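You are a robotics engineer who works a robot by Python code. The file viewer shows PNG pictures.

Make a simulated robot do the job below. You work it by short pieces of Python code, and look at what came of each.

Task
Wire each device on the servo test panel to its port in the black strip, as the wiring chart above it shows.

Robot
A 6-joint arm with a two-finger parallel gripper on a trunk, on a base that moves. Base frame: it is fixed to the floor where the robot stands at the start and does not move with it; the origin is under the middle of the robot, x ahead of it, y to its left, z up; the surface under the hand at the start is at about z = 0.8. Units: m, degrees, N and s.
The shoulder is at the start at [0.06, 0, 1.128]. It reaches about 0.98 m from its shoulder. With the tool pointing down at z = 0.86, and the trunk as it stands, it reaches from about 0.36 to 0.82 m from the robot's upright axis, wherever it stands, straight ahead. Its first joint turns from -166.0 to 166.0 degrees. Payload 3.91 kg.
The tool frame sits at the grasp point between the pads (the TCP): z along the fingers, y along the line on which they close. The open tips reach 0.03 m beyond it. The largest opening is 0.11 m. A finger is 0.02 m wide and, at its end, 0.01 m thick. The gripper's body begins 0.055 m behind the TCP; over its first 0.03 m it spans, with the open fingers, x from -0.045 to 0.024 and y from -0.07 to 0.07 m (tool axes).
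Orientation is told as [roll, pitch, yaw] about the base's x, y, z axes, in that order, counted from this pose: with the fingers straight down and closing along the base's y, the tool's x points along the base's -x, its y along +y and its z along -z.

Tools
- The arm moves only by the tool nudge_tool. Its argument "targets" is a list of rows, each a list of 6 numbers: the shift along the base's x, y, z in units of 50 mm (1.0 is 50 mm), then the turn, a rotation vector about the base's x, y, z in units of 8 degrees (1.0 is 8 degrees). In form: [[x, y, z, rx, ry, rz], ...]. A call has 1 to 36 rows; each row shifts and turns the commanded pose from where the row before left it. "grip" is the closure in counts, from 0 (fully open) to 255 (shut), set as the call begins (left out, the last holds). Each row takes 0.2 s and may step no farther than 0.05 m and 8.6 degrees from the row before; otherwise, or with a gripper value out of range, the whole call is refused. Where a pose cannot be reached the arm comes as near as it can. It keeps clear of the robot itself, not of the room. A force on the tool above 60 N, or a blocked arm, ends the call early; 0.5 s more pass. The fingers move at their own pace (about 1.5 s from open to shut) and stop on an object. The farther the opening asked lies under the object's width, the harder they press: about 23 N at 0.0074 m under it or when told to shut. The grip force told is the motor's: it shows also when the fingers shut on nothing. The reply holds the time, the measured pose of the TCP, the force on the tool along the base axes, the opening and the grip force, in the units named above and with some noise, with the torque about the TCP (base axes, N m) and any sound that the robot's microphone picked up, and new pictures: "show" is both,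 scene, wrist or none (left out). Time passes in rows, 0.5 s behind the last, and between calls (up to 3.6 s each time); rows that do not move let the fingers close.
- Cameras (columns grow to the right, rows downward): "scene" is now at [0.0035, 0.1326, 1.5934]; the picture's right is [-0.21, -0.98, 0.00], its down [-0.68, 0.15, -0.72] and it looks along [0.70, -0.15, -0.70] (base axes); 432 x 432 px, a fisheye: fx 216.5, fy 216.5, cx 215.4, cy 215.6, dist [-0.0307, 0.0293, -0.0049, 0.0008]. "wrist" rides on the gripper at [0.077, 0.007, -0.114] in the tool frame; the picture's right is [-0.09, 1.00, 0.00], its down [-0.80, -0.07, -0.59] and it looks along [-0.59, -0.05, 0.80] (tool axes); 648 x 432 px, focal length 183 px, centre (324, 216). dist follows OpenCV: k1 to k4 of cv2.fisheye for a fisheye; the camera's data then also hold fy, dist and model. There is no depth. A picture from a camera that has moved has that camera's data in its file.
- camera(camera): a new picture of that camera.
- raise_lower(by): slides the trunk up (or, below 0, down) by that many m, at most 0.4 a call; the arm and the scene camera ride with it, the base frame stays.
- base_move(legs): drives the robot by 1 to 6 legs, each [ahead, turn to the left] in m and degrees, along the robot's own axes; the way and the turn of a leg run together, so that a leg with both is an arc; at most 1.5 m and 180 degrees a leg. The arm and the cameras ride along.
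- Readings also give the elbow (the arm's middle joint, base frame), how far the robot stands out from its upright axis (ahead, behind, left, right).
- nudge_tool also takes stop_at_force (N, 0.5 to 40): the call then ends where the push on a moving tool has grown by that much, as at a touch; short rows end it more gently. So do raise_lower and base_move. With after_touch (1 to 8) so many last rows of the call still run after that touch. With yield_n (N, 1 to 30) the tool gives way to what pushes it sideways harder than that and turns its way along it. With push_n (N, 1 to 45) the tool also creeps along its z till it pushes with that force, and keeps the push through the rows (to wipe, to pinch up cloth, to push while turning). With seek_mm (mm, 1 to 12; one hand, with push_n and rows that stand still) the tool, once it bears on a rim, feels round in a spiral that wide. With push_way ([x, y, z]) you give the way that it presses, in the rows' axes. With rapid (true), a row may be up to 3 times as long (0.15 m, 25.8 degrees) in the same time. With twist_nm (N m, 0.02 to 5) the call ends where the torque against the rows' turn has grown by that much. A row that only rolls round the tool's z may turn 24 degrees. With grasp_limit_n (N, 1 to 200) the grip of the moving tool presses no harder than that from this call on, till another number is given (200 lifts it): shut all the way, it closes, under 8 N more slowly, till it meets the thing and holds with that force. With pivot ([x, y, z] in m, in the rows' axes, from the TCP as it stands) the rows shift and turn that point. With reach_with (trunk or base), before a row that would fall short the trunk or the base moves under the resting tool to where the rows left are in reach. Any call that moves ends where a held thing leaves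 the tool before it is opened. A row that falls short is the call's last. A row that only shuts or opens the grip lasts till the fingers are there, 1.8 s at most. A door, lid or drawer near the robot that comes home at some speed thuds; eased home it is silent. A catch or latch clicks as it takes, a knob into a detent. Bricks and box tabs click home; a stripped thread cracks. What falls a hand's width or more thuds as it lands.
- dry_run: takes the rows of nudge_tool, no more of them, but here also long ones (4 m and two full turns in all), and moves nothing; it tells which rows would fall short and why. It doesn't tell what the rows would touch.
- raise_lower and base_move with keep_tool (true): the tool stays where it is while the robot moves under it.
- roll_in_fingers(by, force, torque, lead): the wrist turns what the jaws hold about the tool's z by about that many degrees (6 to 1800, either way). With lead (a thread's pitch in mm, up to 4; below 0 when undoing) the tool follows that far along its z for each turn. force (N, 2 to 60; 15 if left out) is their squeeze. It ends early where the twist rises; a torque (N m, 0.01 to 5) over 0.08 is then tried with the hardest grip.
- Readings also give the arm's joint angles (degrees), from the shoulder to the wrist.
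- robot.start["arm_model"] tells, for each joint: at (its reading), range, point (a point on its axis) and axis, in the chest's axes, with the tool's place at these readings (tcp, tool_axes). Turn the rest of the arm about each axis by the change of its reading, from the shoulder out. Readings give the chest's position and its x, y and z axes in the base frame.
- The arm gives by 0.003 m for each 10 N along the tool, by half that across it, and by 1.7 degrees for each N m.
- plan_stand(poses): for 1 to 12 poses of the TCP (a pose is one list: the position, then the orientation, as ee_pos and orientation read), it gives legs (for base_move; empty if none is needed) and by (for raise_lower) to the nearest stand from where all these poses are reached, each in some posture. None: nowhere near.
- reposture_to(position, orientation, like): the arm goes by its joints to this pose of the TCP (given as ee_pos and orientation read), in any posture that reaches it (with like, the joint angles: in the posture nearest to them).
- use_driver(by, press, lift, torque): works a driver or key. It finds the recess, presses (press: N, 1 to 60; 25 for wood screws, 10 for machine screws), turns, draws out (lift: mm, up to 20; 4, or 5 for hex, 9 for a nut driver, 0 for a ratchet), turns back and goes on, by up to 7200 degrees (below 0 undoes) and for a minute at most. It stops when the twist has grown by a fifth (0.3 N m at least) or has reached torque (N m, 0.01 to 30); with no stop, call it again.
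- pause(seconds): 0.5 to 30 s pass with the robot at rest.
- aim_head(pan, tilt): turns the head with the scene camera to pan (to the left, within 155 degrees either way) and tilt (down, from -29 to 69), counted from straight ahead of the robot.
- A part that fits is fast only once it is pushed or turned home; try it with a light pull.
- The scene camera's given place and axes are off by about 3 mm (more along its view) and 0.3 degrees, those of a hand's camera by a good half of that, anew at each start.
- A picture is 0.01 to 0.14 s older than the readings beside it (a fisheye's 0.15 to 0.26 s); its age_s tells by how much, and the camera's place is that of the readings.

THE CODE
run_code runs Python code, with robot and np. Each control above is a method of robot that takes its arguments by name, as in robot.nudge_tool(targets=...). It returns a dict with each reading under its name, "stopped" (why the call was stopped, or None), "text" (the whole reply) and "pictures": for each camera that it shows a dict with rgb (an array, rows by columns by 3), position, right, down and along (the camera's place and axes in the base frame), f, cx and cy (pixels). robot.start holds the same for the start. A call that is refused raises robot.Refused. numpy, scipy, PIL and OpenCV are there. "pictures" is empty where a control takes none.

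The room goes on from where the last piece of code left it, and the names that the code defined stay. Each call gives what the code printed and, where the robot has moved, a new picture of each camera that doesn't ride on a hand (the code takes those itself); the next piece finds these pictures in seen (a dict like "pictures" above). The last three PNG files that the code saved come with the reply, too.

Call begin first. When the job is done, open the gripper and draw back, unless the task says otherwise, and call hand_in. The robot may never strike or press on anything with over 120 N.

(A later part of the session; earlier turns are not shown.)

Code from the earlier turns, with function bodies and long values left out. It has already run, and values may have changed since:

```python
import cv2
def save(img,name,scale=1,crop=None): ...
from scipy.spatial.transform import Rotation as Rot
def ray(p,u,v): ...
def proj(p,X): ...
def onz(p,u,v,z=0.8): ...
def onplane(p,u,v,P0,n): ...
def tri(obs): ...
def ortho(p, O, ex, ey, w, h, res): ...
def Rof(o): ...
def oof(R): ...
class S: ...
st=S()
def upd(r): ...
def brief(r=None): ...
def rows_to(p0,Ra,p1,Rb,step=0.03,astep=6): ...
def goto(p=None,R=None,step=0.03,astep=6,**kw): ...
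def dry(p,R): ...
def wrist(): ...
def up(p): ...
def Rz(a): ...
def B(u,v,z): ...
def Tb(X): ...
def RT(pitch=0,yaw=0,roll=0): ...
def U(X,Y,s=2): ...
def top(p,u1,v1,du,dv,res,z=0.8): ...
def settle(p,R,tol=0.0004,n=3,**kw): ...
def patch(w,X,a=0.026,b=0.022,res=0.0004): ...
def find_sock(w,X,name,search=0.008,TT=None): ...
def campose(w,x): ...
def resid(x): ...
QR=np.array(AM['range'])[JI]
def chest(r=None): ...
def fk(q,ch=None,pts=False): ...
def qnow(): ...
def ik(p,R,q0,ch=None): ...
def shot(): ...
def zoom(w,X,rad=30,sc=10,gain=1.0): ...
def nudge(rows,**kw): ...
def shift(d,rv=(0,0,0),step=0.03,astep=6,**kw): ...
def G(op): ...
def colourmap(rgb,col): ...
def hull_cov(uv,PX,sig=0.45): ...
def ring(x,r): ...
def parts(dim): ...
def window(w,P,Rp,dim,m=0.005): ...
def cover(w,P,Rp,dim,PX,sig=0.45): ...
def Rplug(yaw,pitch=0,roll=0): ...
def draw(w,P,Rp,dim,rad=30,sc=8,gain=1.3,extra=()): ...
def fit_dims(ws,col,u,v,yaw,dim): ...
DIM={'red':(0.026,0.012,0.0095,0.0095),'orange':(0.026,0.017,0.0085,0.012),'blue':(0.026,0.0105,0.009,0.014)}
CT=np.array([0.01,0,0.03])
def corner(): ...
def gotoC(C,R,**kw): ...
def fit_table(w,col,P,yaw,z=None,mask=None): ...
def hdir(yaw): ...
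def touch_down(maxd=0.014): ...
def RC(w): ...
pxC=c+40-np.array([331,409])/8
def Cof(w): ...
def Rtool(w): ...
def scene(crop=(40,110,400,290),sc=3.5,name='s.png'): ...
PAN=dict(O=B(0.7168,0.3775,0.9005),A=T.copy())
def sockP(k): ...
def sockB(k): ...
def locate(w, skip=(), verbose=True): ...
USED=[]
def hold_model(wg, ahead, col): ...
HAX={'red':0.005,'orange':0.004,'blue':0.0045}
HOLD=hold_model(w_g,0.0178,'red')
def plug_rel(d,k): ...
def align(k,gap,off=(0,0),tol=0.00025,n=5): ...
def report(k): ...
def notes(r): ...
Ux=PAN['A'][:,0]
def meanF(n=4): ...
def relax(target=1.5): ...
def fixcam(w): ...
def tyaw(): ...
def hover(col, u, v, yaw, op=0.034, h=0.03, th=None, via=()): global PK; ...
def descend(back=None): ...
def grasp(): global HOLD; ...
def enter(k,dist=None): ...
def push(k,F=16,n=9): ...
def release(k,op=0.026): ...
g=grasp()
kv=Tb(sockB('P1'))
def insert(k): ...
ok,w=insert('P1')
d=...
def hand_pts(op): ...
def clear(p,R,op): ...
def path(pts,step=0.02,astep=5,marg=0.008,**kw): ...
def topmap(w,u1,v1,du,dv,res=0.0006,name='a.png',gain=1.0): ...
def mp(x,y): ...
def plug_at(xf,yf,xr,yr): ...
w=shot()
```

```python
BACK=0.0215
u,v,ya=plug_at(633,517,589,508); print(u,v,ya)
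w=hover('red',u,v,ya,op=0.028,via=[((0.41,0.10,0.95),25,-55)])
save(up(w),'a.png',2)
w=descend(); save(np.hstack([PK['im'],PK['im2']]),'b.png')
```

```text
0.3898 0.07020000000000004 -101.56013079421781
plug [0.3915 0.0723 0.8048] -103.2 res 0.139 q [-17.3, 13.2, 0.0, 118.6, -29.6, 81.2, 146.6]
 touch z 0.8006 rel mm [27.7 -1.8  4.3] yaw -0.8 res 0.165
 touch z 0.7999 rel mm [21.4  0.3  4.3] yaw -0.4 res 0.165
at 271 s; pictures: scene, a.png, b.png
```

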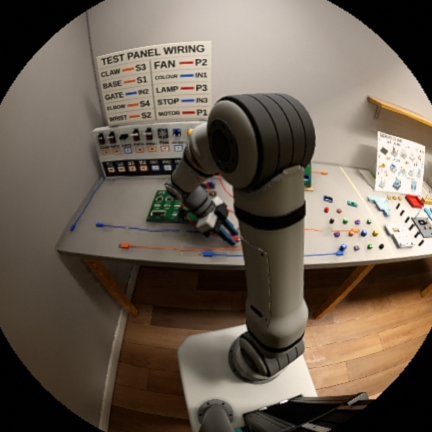

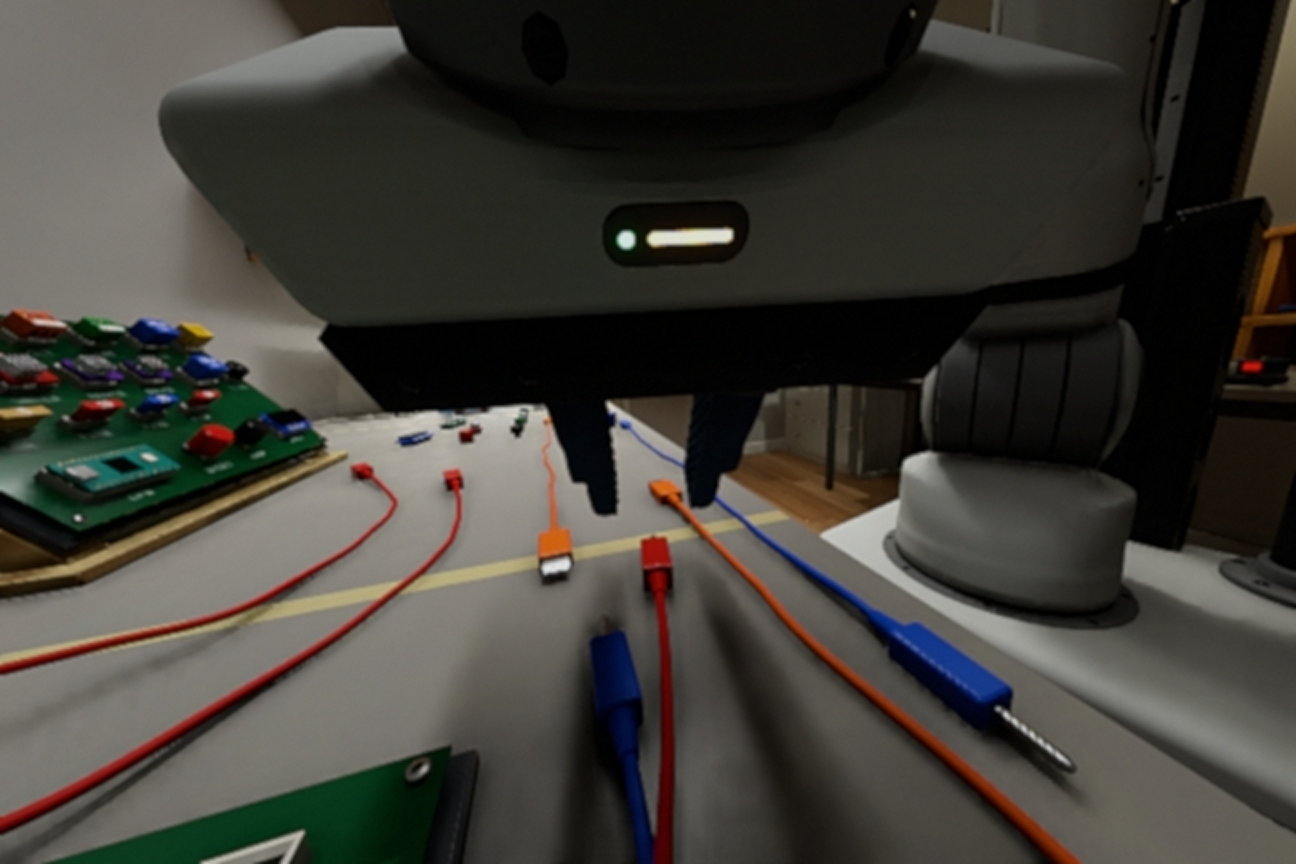

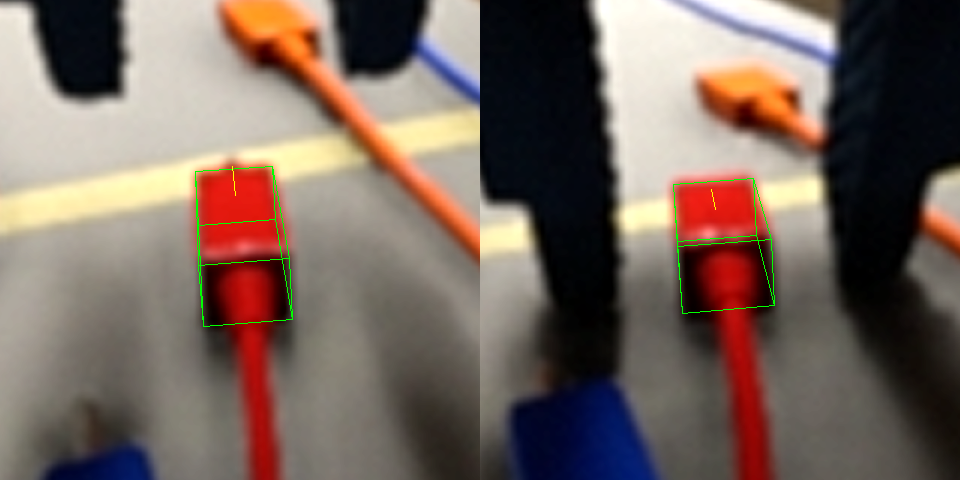

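```python
g=grasp()
kv=Tb(sockB('MOTOR'))
path([((0.41,0.09,0.88),42,-95),((0.50,0.09,0.95),42,-50),((0.59,kv[1]-0.01,0.95),42,-5),((0.655,kv[1],kv[2]-0.003),42,0)])
d=align('MOTOR',0.003,tol=0.0005)
save(np.hstack([g,zoom(d,pxC+[0,3],30,8,1.8)]),'a.png'); save(up(d),'b.png',2)
```

```text
t 275.3 pos [0.4086, 0.0022, 0.8475] ori [0.0, -42.1, -116.8] F [0.8, 0.5, -0.2] T [0.0, -0.02, -0.03] open 0.0121 gf 22.2 stop None
locate n 10 err 0.03 0.11 shift mm [-0.1 -0.6 -1.2] rot [-0.08  0.05  0.08]
 tip [-38.05   0.61  -0.26] ang [ 0.08  0.14 -0.08]
 tip [-2.31 -0.15  1.24] ang [ 0.08  0.13 -0.11]
 tip [-3.18 -0.11  0.03] ang [ 0.09  0.13 -0.12]
at 285 s; pictures: scene, a.png, b.png
```

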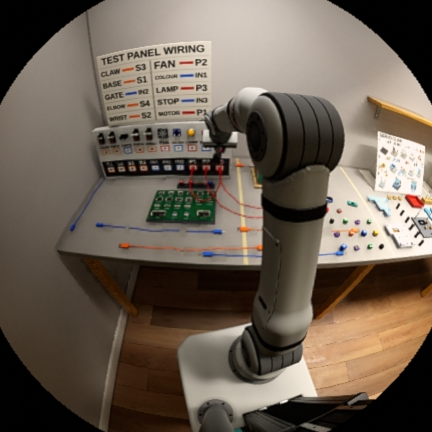

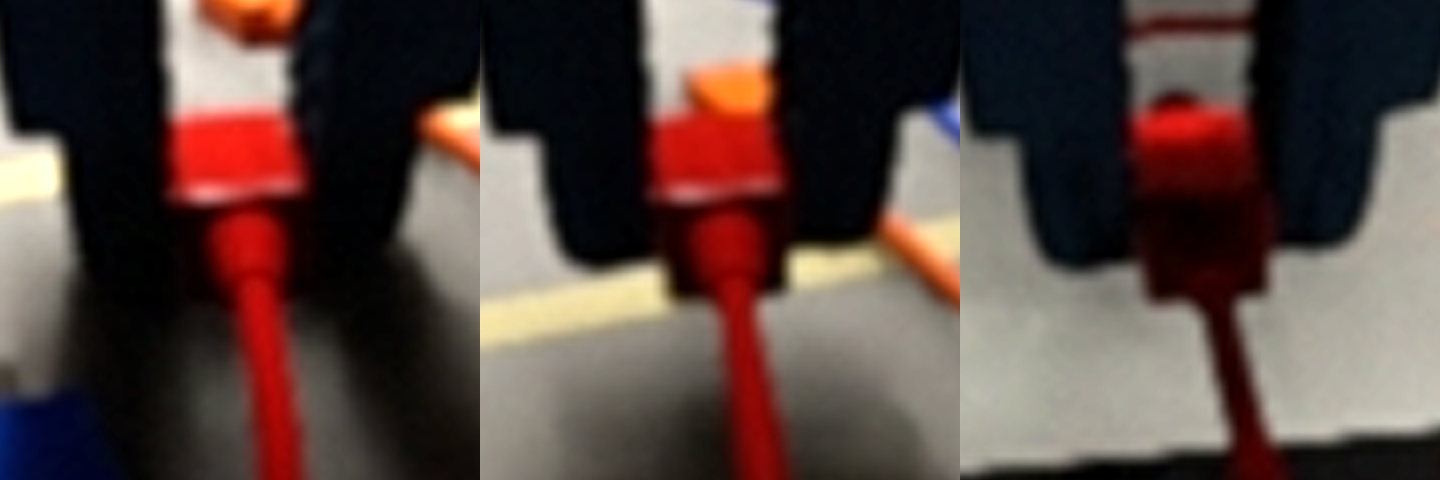

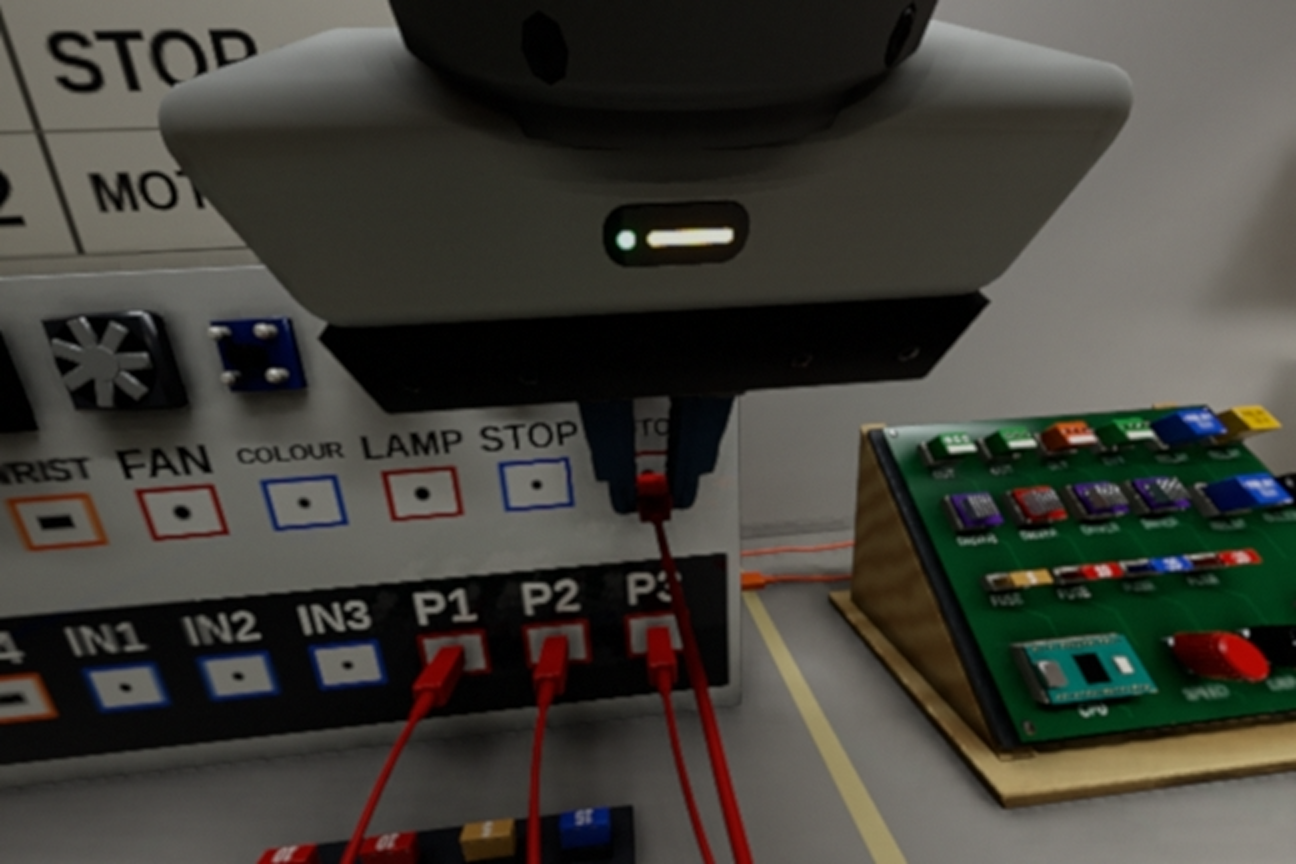

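```python
def release(k,op=0.026):
    F=relax(2.0); d,t=report(k)
    r=nudge([[0]*6]*3,grip=G(op)); notes(r)
    shift(PAN['A']@np.array([-0.025,0,0.027]),step=0.006)
    USED.append(k); w=shot(); return w
ok,w=insert('MOTOR'); print(ok)
if ok:
    z1=zoom(w,sockB('MOTOR'),50,7,1.8)
    path([((0.60,0.15,1.0),30,0),((0.45,0.22,1.0),5,0)],grip=G(0.11))
    w=shot(); topmap(w,0.72,0.72,0.44,0.85,0.0007); save(z1,'b.png'); s=scene()
else: save(zoom(w,pxC,45,10,1.8),'a.png')
```

```text
["stopped in row 17: the force on the tool changed by as much as was asked; the commanded pose now lies on the row's line, as far along as the tool got"] F [-0.5  2.4  0.4]
 tip [6.34 0.34 0.08] ang [-0.06  0.21  0.06] F [-0.5  2.7 -1.2] open 0.0121
['heard: snap'] F [-13.3   2.2  -2.5]
 tip [12.01  0.3  -0.03] ang [-0.09  0.83  0.02] F [-13.4   2.1  -2.1] open 0.0121
C to panel [-19.    0.3  -3.8]
 tip [11.98  0.23  0.07] ang [ 0.05 -0.01 -0.28] F [2.2 0.9 0.8] open 0.0121
[] F [0.3 0.1 0.2]
True
at 307 s; pictures: scene, a.png, b.png, s.png
```

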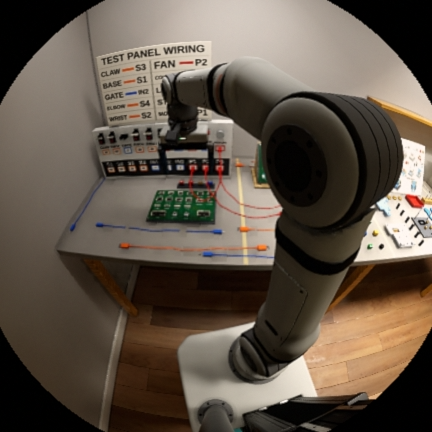

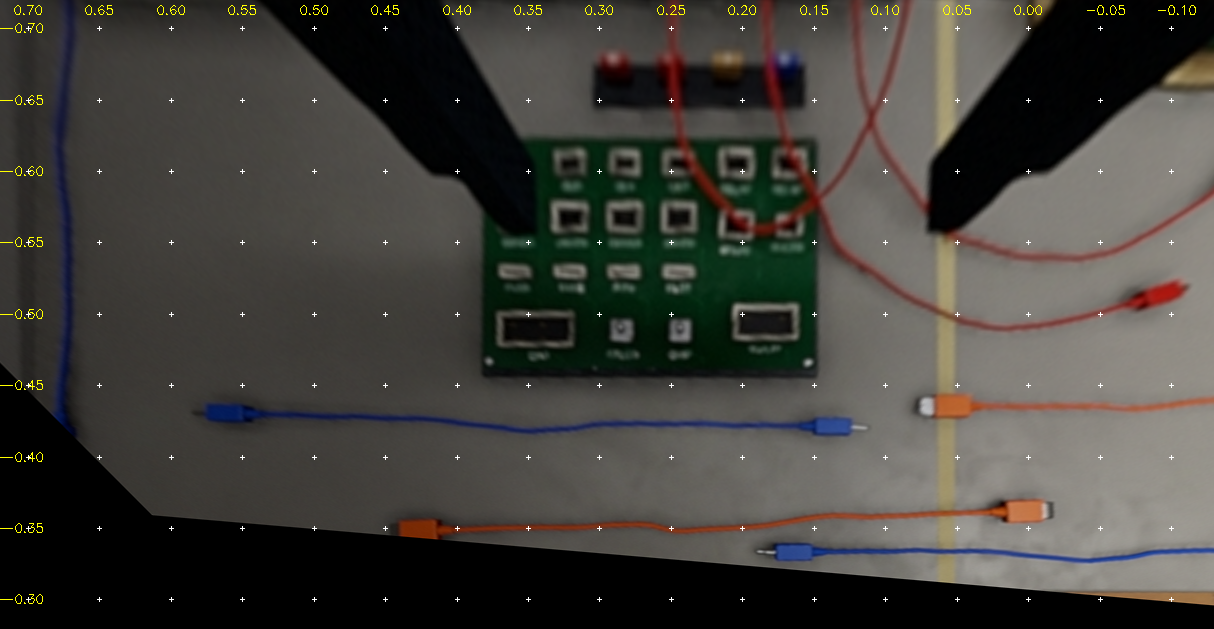

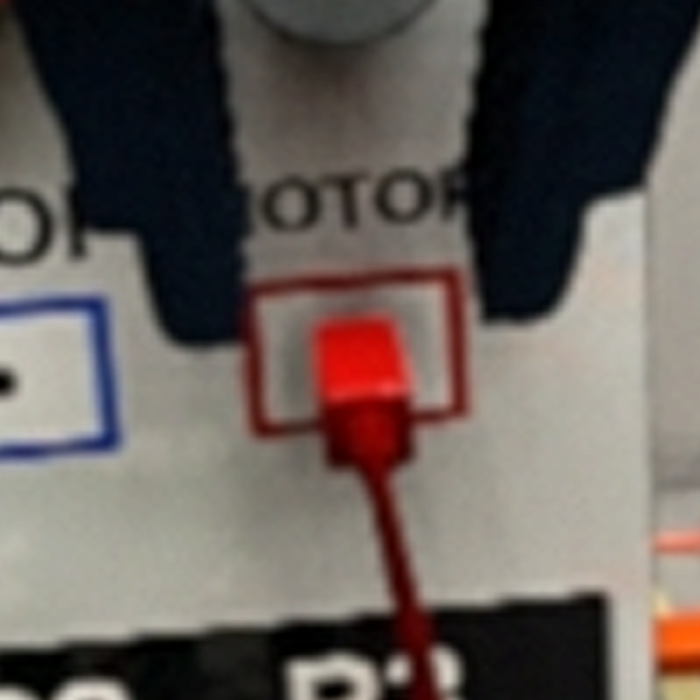

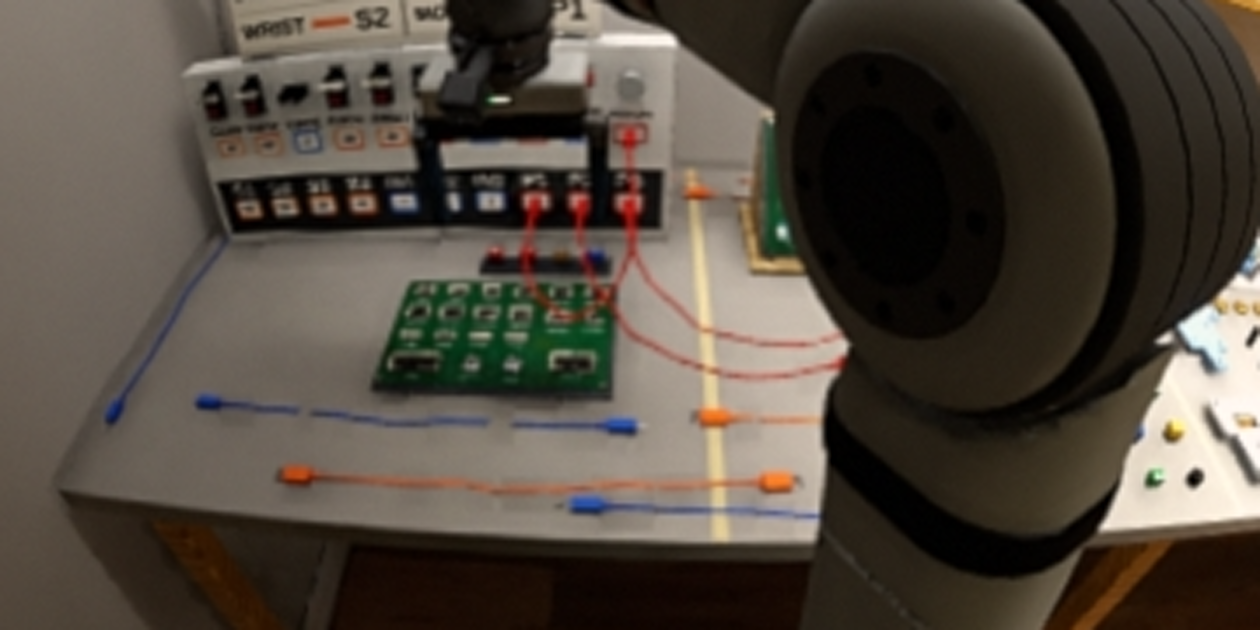

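```python
DIM['blue']=(0.025,0.011,0.009,0.015); HAX['blue']=0.004
u,v,ya=plug_at(851,427,813,426); print(u,v,ya)
w=hover('blue',u,v,ya,op=0.028,via=[((0.43,0.15,0.95),25,-50)])
save(up(w),'a.png',2)
w=descend(); g=grasp(); save(np.hstack([PK['im'],PK['im2']]),'b.png'); save(g,'c.png')
```

```text
0.4211 0.12429999999999997 -91.50743575877492
plug [0.4233 0.1259 0.8047] -91.7 res 0.131 q [-23.5, 17.3, 0.0, 113.0, -31.9, 80.5, 143.0]
 touch z 0.7999 rel mm [24.2 -3.7  4.2] yaw -0.0 res 0.155
 touch z 0.8004 rel mm [22.   0.4  4.2] yaw -0.0 res 0.149
t 323.2 pos [0.447, 0.0518, 0.8469] ori [0.3, -41.9, -105.8] F [0.8, -0.1, 0.2] T [-0.02, 0.01, 0.0] open 0.0111 gf 23.6 stop None
at 323 s; pictures: scene, a.png, b.png, c.png
```

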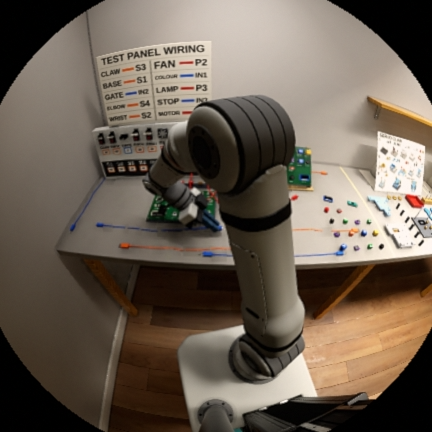

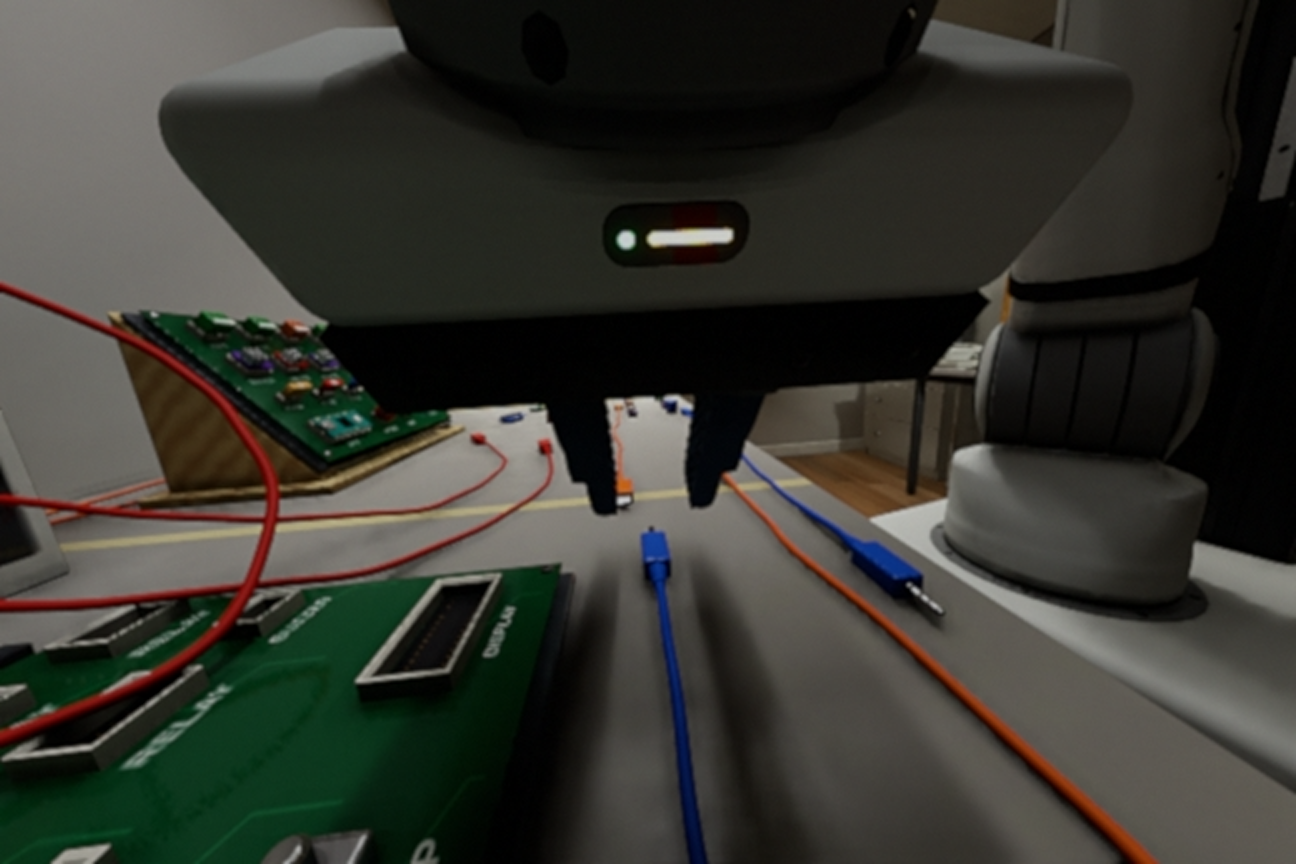

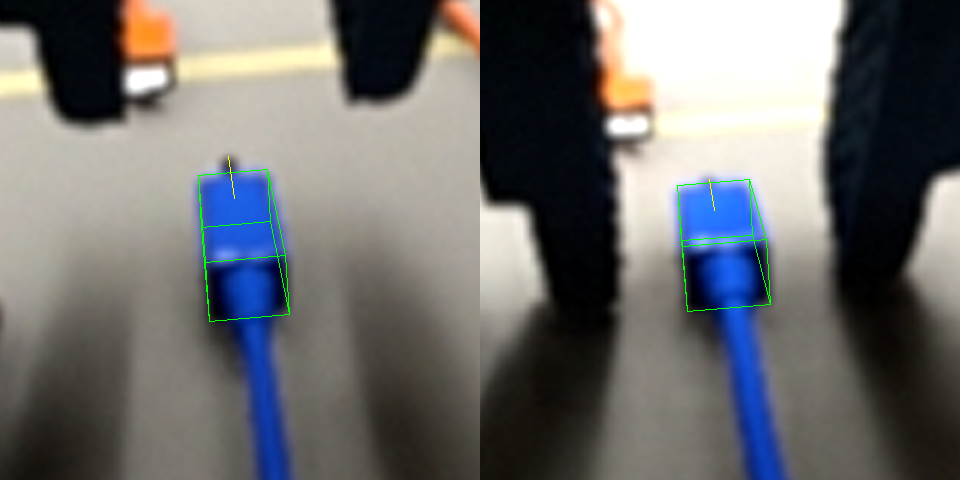

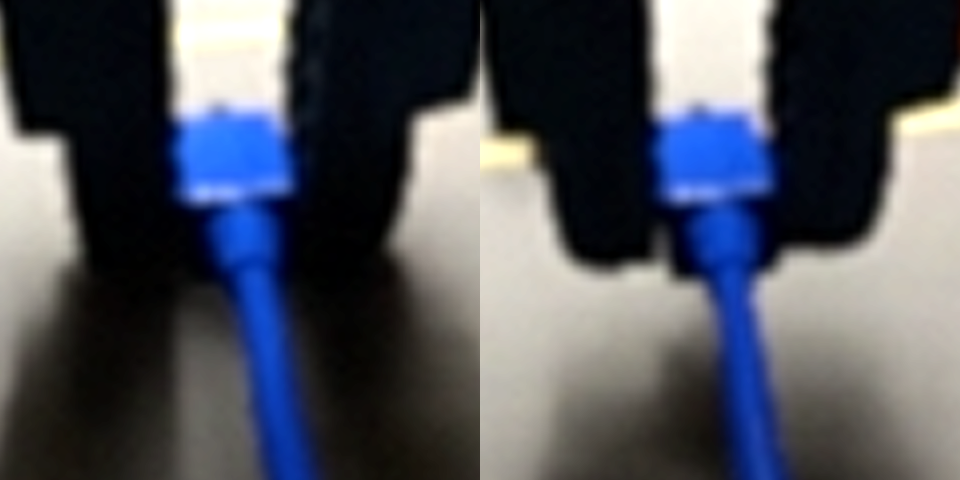

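```python
HAX['blue']=0.0036; HOLD={**HOLD,**hold_model(HOLD['wg'],PK['rel'][0],'blue')}
def tipmark(d,k,rad=30,sc=12):
    c=pxC+[0,8]; im=zoom(d,c,rad,sc,1.8).copy(); t,a,tip=plug_rel(d,k)
    for X,colr in((tip,(0,255,0)),(sockB(k),(255,255,0))):
        cv2.drawMarker(im,tuple(int(round(v)) for v in (c+rad-proj(d,X))*sc),colr,cv2.MARKER_CROSS,9,1)
    return im
kv=Tb(sockB('IN3'))
path([((0.43,0.16,0.89),42,-88),((0.51,0.23,0.94),42,-50),((0.59,kv[1],0.90),42,-5),((0.65,kv[1],kv[2]-0.003),42,0)])
d=align('IN3',0.003,tol=0.0005)
save(tipmark(d,'IN3'),'a.png'); s=scene()
```

```text
locate n 8 err 0.06 0.12 shift mm [ 0.2 -0.7  0.4] rot [-0.01 -0.05 -0.05]
 tip [-37.6   -1.86   3.33] ang [-0.33 -0.1  -0.22]
 tip [-2.61 -1.36 -1.94] ang [-0.32 -0.13 -0.17]
 tip [-2.54  0.75  0.8 ] ang [-0.32 -0.13 -0.16]
 tip [-3.45  0.78  0.45] ang [-0.32 -0.14 -0.18]
 tip [-3.33 -1.19 -0.81] ang [-0.33 -0.12 -0.2 ]
at 334 s; pictures: scene, a.png, s.png
```

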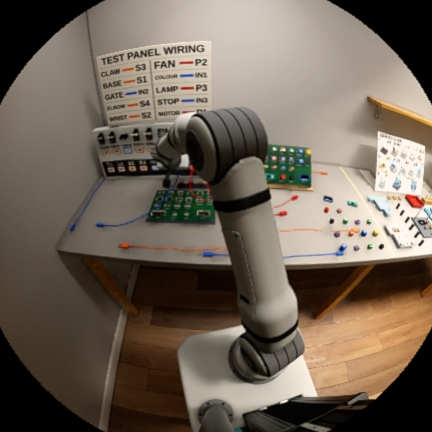

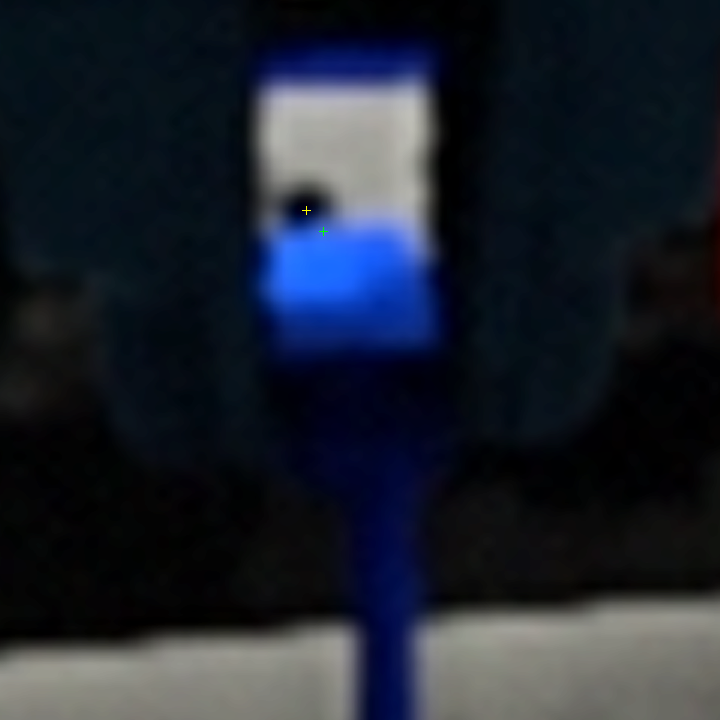

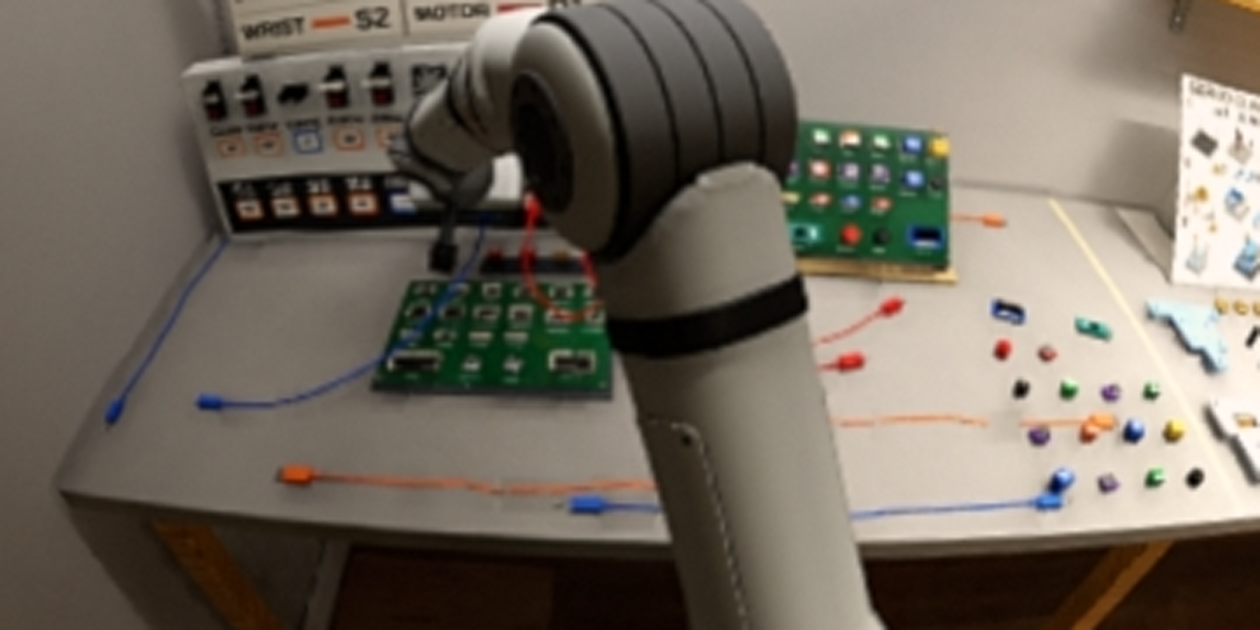

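```python
for i in range(8):
    shift(Ux*(0.0002 if i%2 else -0.0002)); d,t=report('IN3'); print('      ee',np.round(Tb(st.p)*1000,1))
```

```text
tip [-3.32 -1.16 -0.83] ang [-0.33 -0.12 -0.19] F [ 0.1  0.1 -0.1] open 0.0111
      ee [672.4 297.7 877. ]
 tip [-3.33 -1.17 -0.83] ang [-0.33 -0.12 -0.2 ] F [0.2 0.2 0.2] open 0.0111
      ee [672.4 297.7 877. ]
 tip [-4.07 -1.05 -1.16] ang [-0.32 -0.14 -0.17] F [ 0.   0.3 -0.2] open 0.0111
      ee [672.2 297.  876.8]
 tip [-4.1 -1.1 -1.2] ang [-0.32 -0.14 -0.18] F [ 0.2 -0.2 -0. ] open 0.0111
      ee [672.2 297.  876.8]
 tip [-2.96 -1.02 -0.51] ang [-0.33 -0.12 -0.18] F [-0.3 -0.3  0.3] open 0.0111
      ee [673.3 297.2 878.8]
 tip [-2.52  0.25 -1.33] ang [-0.32 -0.17 -0.15] F [ 0.2  0.1 -0.2] open 0.0111
      ee [674.7 299.6 877.2]
 tip [-2.57  0.23 -1.29] ang [-0.31 -0.17 -0.16] F [-0.2  0.  -0.3] open 0.0111
      ee [674.7 299.6 877.2]
 tip [-2.58  0.23 -1.28] ang [-0.31 -0.16 -0.16] F [-0.3  0.4  0. ] open 0.0111
      ee [674.7 299.6 877.2]
at 341 s; pictures: scene
```

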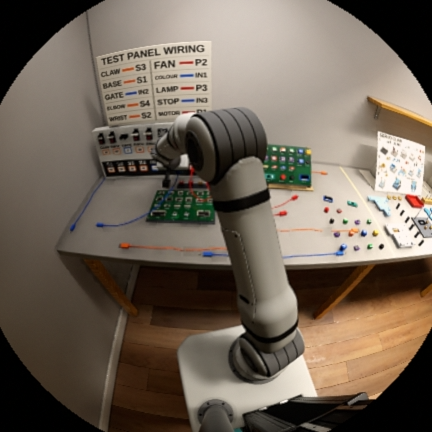

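```python
def align(k,gap,off=(0,0),n=4,**kw):
    # coarse: fix the angle and come to gap+6 mm; fine: average the landings round the commanded place
    w=shot(); d=locate(w,skip=USED+[k]); t,a,tip=plug_rel(d,k); print(' tip',np.round(t*1000,2),'ang',np.round(a,2))
    rv=-PAN['A']@a if np.abs(a).max()>0.6 else np.zeros(3); arm=tip-(Cof(d)-Rtool(d)@CT)
    e=np.array([-gap-0.002*(n-1),off[0],off[1]])-t
    shift(PAN['A']@e-(Rot.from_rotvec(rv,degrees=True).apply(arm)-arm),rv,step=0.008)
    cum=np.zeros(3); S_=[]
    for i in range(n):
        w=shot(); d=locate(w,skip=USED+[k],verbose=False); t,a,tip=plug_rel(d,k); S_.append(t-cum)
        est=np.mean(S_,0)+cum; e=np.array([-gap-0.002*max(0,n-2-i),off[0],off[1]])-est
        print(' tip',np.round(t*1000,2),'est',np.round(est*1000,2),'ang',np.round(a,2))
        shift(PAN['A']@e); cum+=e
    return d
d=align('IN3',0.003)
ok,w=insert('IN3'); print(ok)
save(zoom(w,sockB('IN3'),50,8,1.8),'a.png')
```

```text
locate n 7 err 0.07 0.3 shift mm [ 0.6  0.6 -0.8] rot [ 0.01  0.08 -0.  ]
 tip [-2.58  0.23 -1.29] ang [-0.32 -0.16 -0.16]
 tip [-8.94  0.14  0.59] est [-8.94  0.14  0.59] ang [-0.33 -0.14 -0.18]
 tip [-7.62  0.26  0.24] est [-7.31  0.13  0.12] ang [-0.32 -0.15 -0.16]
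 tip [-5.33 -0.57  0.5 ] est [-5.11 -0.19  0.17] ang [-0.33 -0.13 -0.17]
 tip [-3.67 -0.35  0.12] est [-3.17 -0.09  0.03] ang [-0.32 -0.14 -0.16]
["stopped in row 17: the force on the tool changed by as much as was asked; the commanded pose now lies on the row's line, as far along as the tool got"] F [-0.2  2.5  1.1]
 tip [6.6  0.2  0.16] ang [-0.3  -0.46  0.37] F [-0.8  3.5  2. ] open 0.0111
['heard: snap'] F [-11.9   2.9   1. ]
 tip [12.79  0.11  0.27] ang [-0.22  0.15  0.06] F [-13.    4.1   1.7] open 0.0111
C to panel [-24.2   0.1  -3.2]
 tip [12.77  0.09  0.32] ang [-0.12 -0.39 -0.35] F [2.6 0.5 1. ] open 0.0111
[] F [ 0.3  0.1 -0.4]
True
at 363 s; pictures: scene, a.png
```

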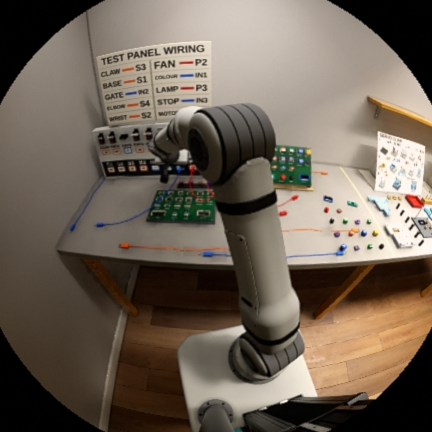

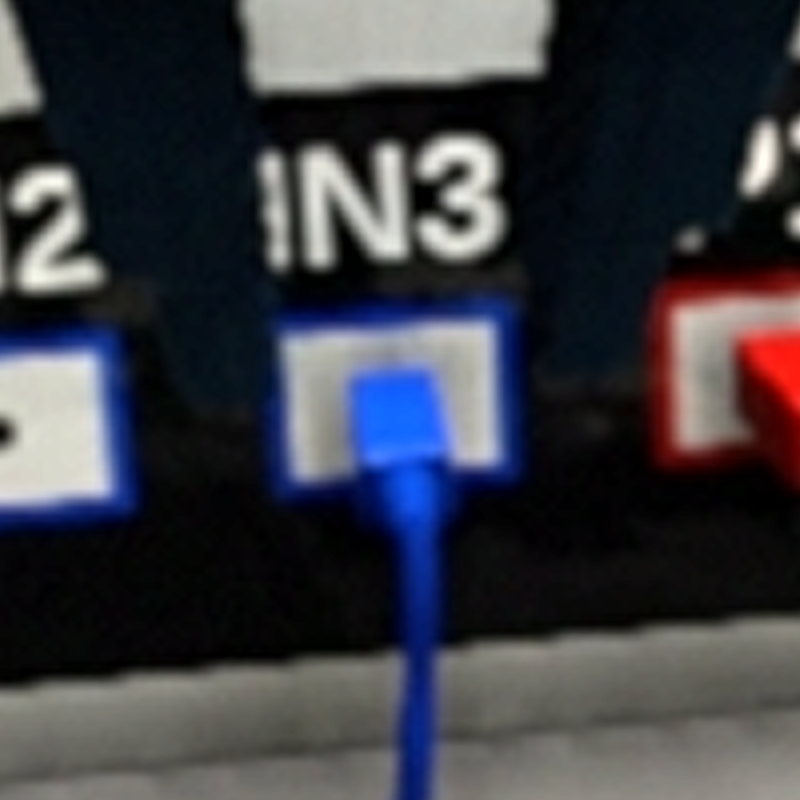

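```python
path([((0.60,0.31,0.96),35,0),((0.44,0.46,0.99),3,0)],grip=G(0.11))
w=shot(); topmap(w,0.72,0.76,0.44,0.70,0.0006,gain=1.4)
```

```text
at 367 s; pictures: scene, a.png
```

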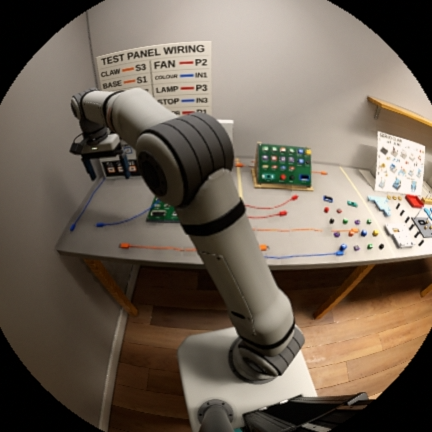

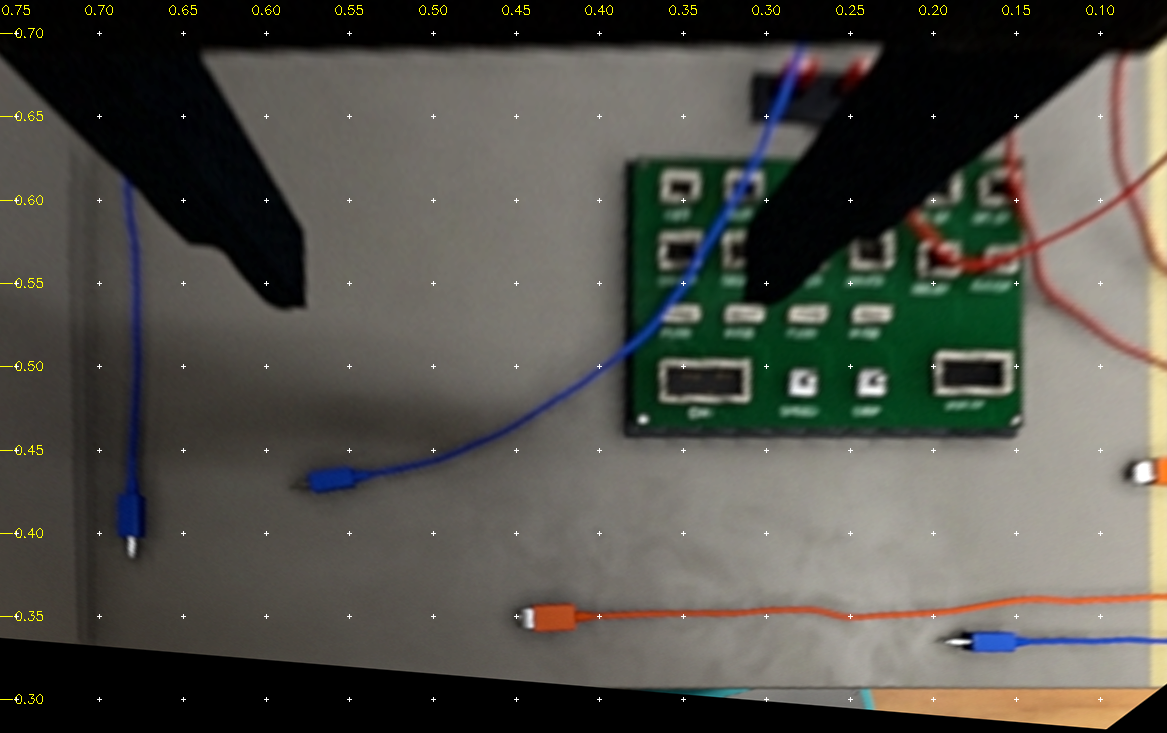

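```python
u,v,ya=plug_at(308,481,354,477); print(u,v,ya)
w=hover('blue',u,v,ya,op=0.03,via=[((0.43,0.52,0.95),25,50)])
w=descend(); g=grasp(); save(np.hstack([PK['im'],PK['im2'],g]),'b.png')
kv=Tb(sockB('STOP'))
path([((0.44,0.53,0.89),42,92),((0.47,0.42,0.97),42,50),((0.50,0.28,0.99),42,5),((0.56,kv[1]+0.01,0.98),42,0),((0.65,kv[1],kv[2]-0.003),42,0)])
w=shot(); save(up(w),'a.png',2); s=scene()
```

```text
0.4314 0.5752 94.96974072811034
plug [0.4303 0.5719 0.8047] 98.5 res 0.114 q [-31.4, 28.3, 0.0, 95.4, 53.3, 39.4, -87.3]
 touch z 0.8006 rel mm [26.1 -1.   4.2] yaw 0.0 res 0.134
 touch z 0.7992 rel mm [21.5 -0.1  4.2] yaw -0.0 res 0.149
t 383.4 pos [0.5537, 0.4218, 0.8496] ori [0.0, -41.9, 84.5] F [-1.4, -0.3, 0.1] T [-0.06, -0.01, 0.01] open 0.0108 gf 23.1 stop None
at 391 s; pictures: scene, b.png, a.png, s.png
```

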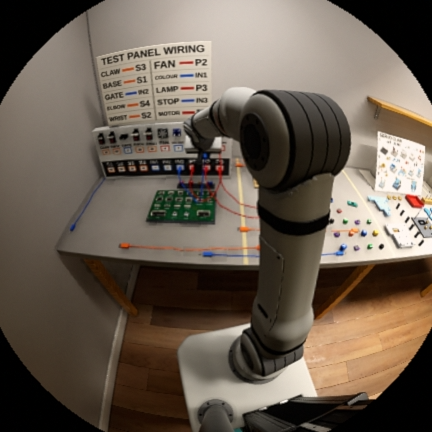

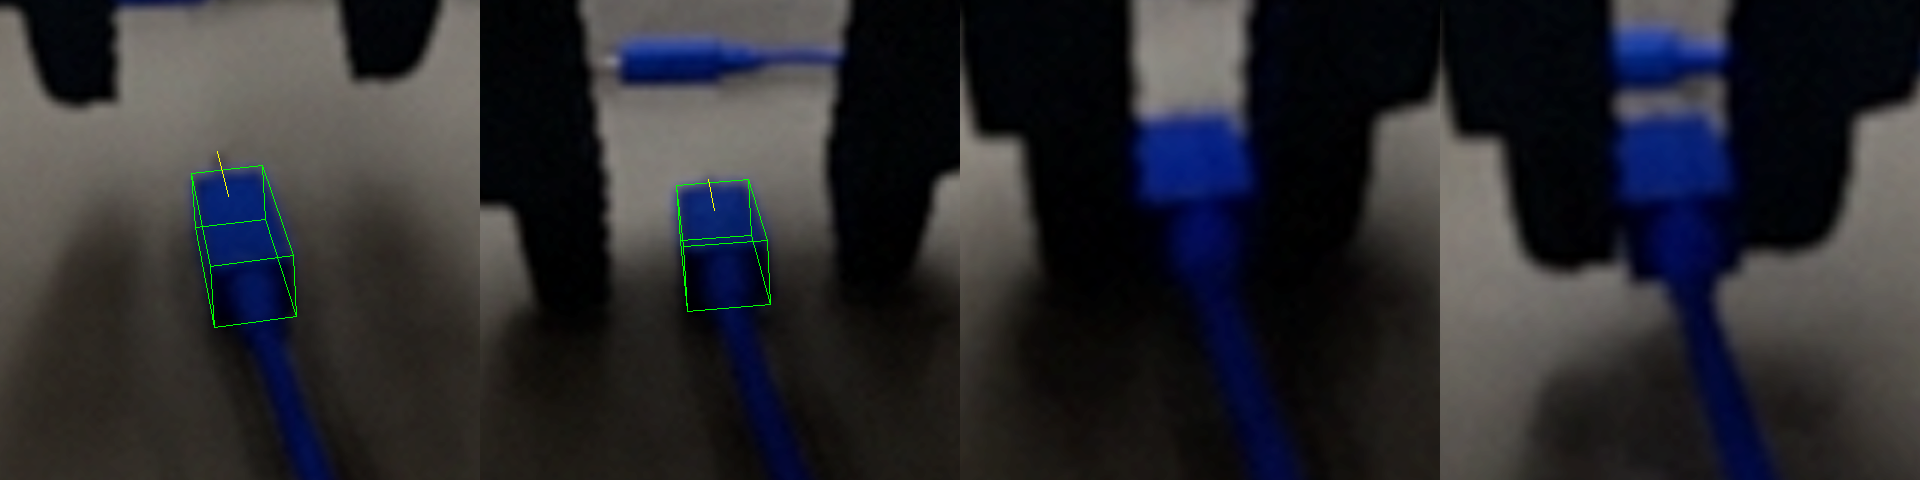

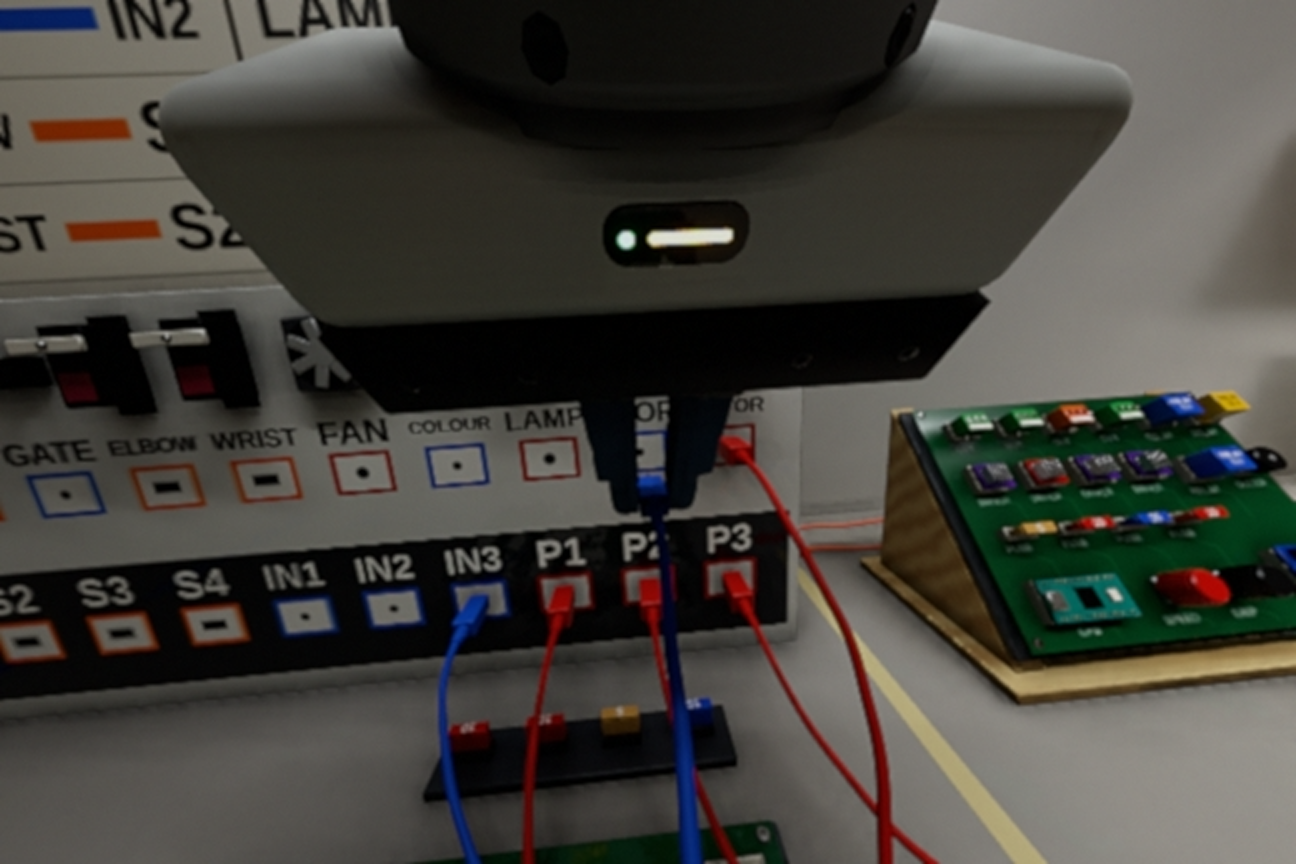

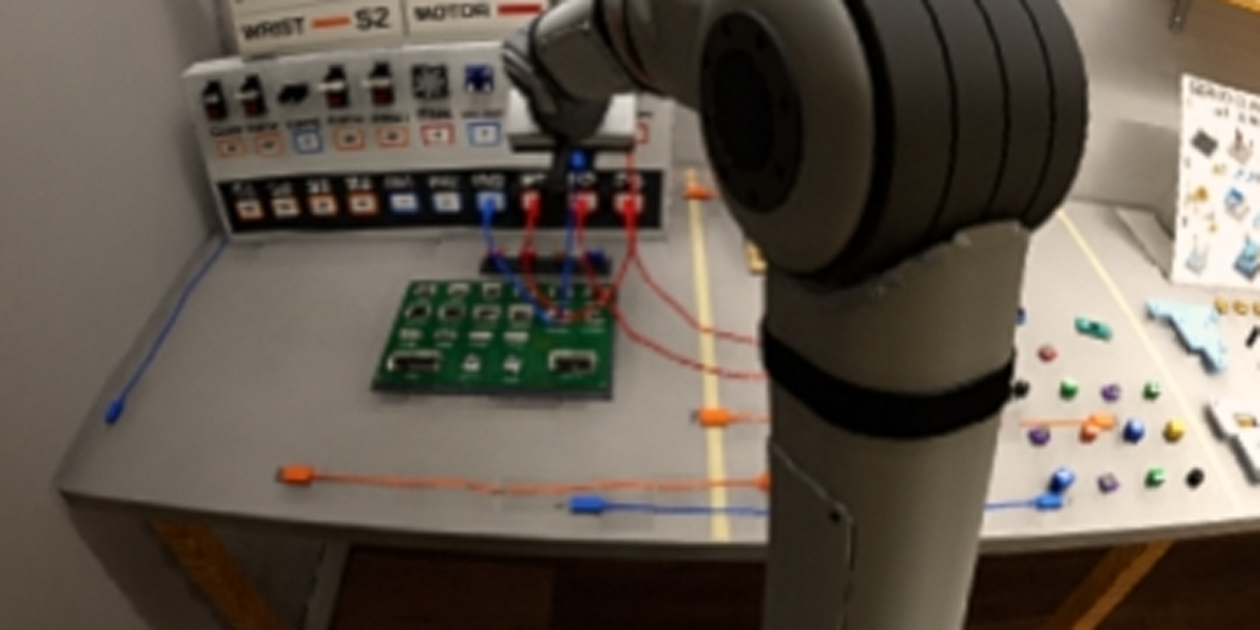

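```python
def insert(k):
    d,t=enter(k)
    if t[0]>0.0035:
        d,t,sn=push(k)
        d,t2,sn2=push(k,17,5)
        print('C to panel',np.round((Cof(d)-sockB(k))@PAN['A']*1000,1))
        if (sn or sn2): w=release(k); return True,w
    return False,d
d=align('STOP',0.003)
ok,w=insert('STOP'); print(ok)
save(zoom(w,sockB('STOP'),50,8,1.8),'a.png')
```

```text
locate n 11 err 0.04 0.15 shift mm [-1.9  0.6 -0.1] rot [-0.05  0.07 -0.08]
 tip [-39.41  -2.24  -1.91] ang [ 0.17 -0.16  0.22]
 tip [-8.38 -0.81  0.65] est [-8.38 -0.81  0.65] ang [ 0.15 -0.2   0.2 ]
 tip [-8.1   0.33  1.12] est [-7.55  0.17  0.56] ang [ 0.16 -0.21  0.21]
 tip [-6.06  0.43 -0.17] est [-5.35  0.14 -0.06] ang [ 0.16 -0.2   0.19]
 tip [-3.68  0.75 -0.02] est [-3.17  0.19 -0.01] ang [ 0.17 -0.21  0.2 ]
["stopped in row 19: the force on the tool changed by as much as was asked; the commanded pose now lies on the row's line, as far along as the tool got"] F [-0.2 -0.6  0.9]
 tip [8.   0.21 0.27] ang [ 0.1  -0.08  0.21] F [-0.2  0.  -1. ] open 0.0108
['heard: snap'] F [-14.5   0.8  -4.3]
 tip [13.4   0.34  0.66] ang [0.16 0.55 0.22] F [-14.5   1.2  -3.8] open 0.0108
[] F [-17.3   1.2  -4.5]
 tip [13.37  0.33  0.65] ang [0.15 0.7  0.19] F [-16.4   1.1  -4.1] open 0.0108
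C to panel [-23.1   0.2  -2.5]
 tip [13.45  0.36  0.73] ang [ 0.21 -0.43  0.19] F [ 2.4 -0.   0.7] open 0.0108
[] F [-0.1 -0.8  0.3]
True
at 416 s; pictures: scene, a.png
```

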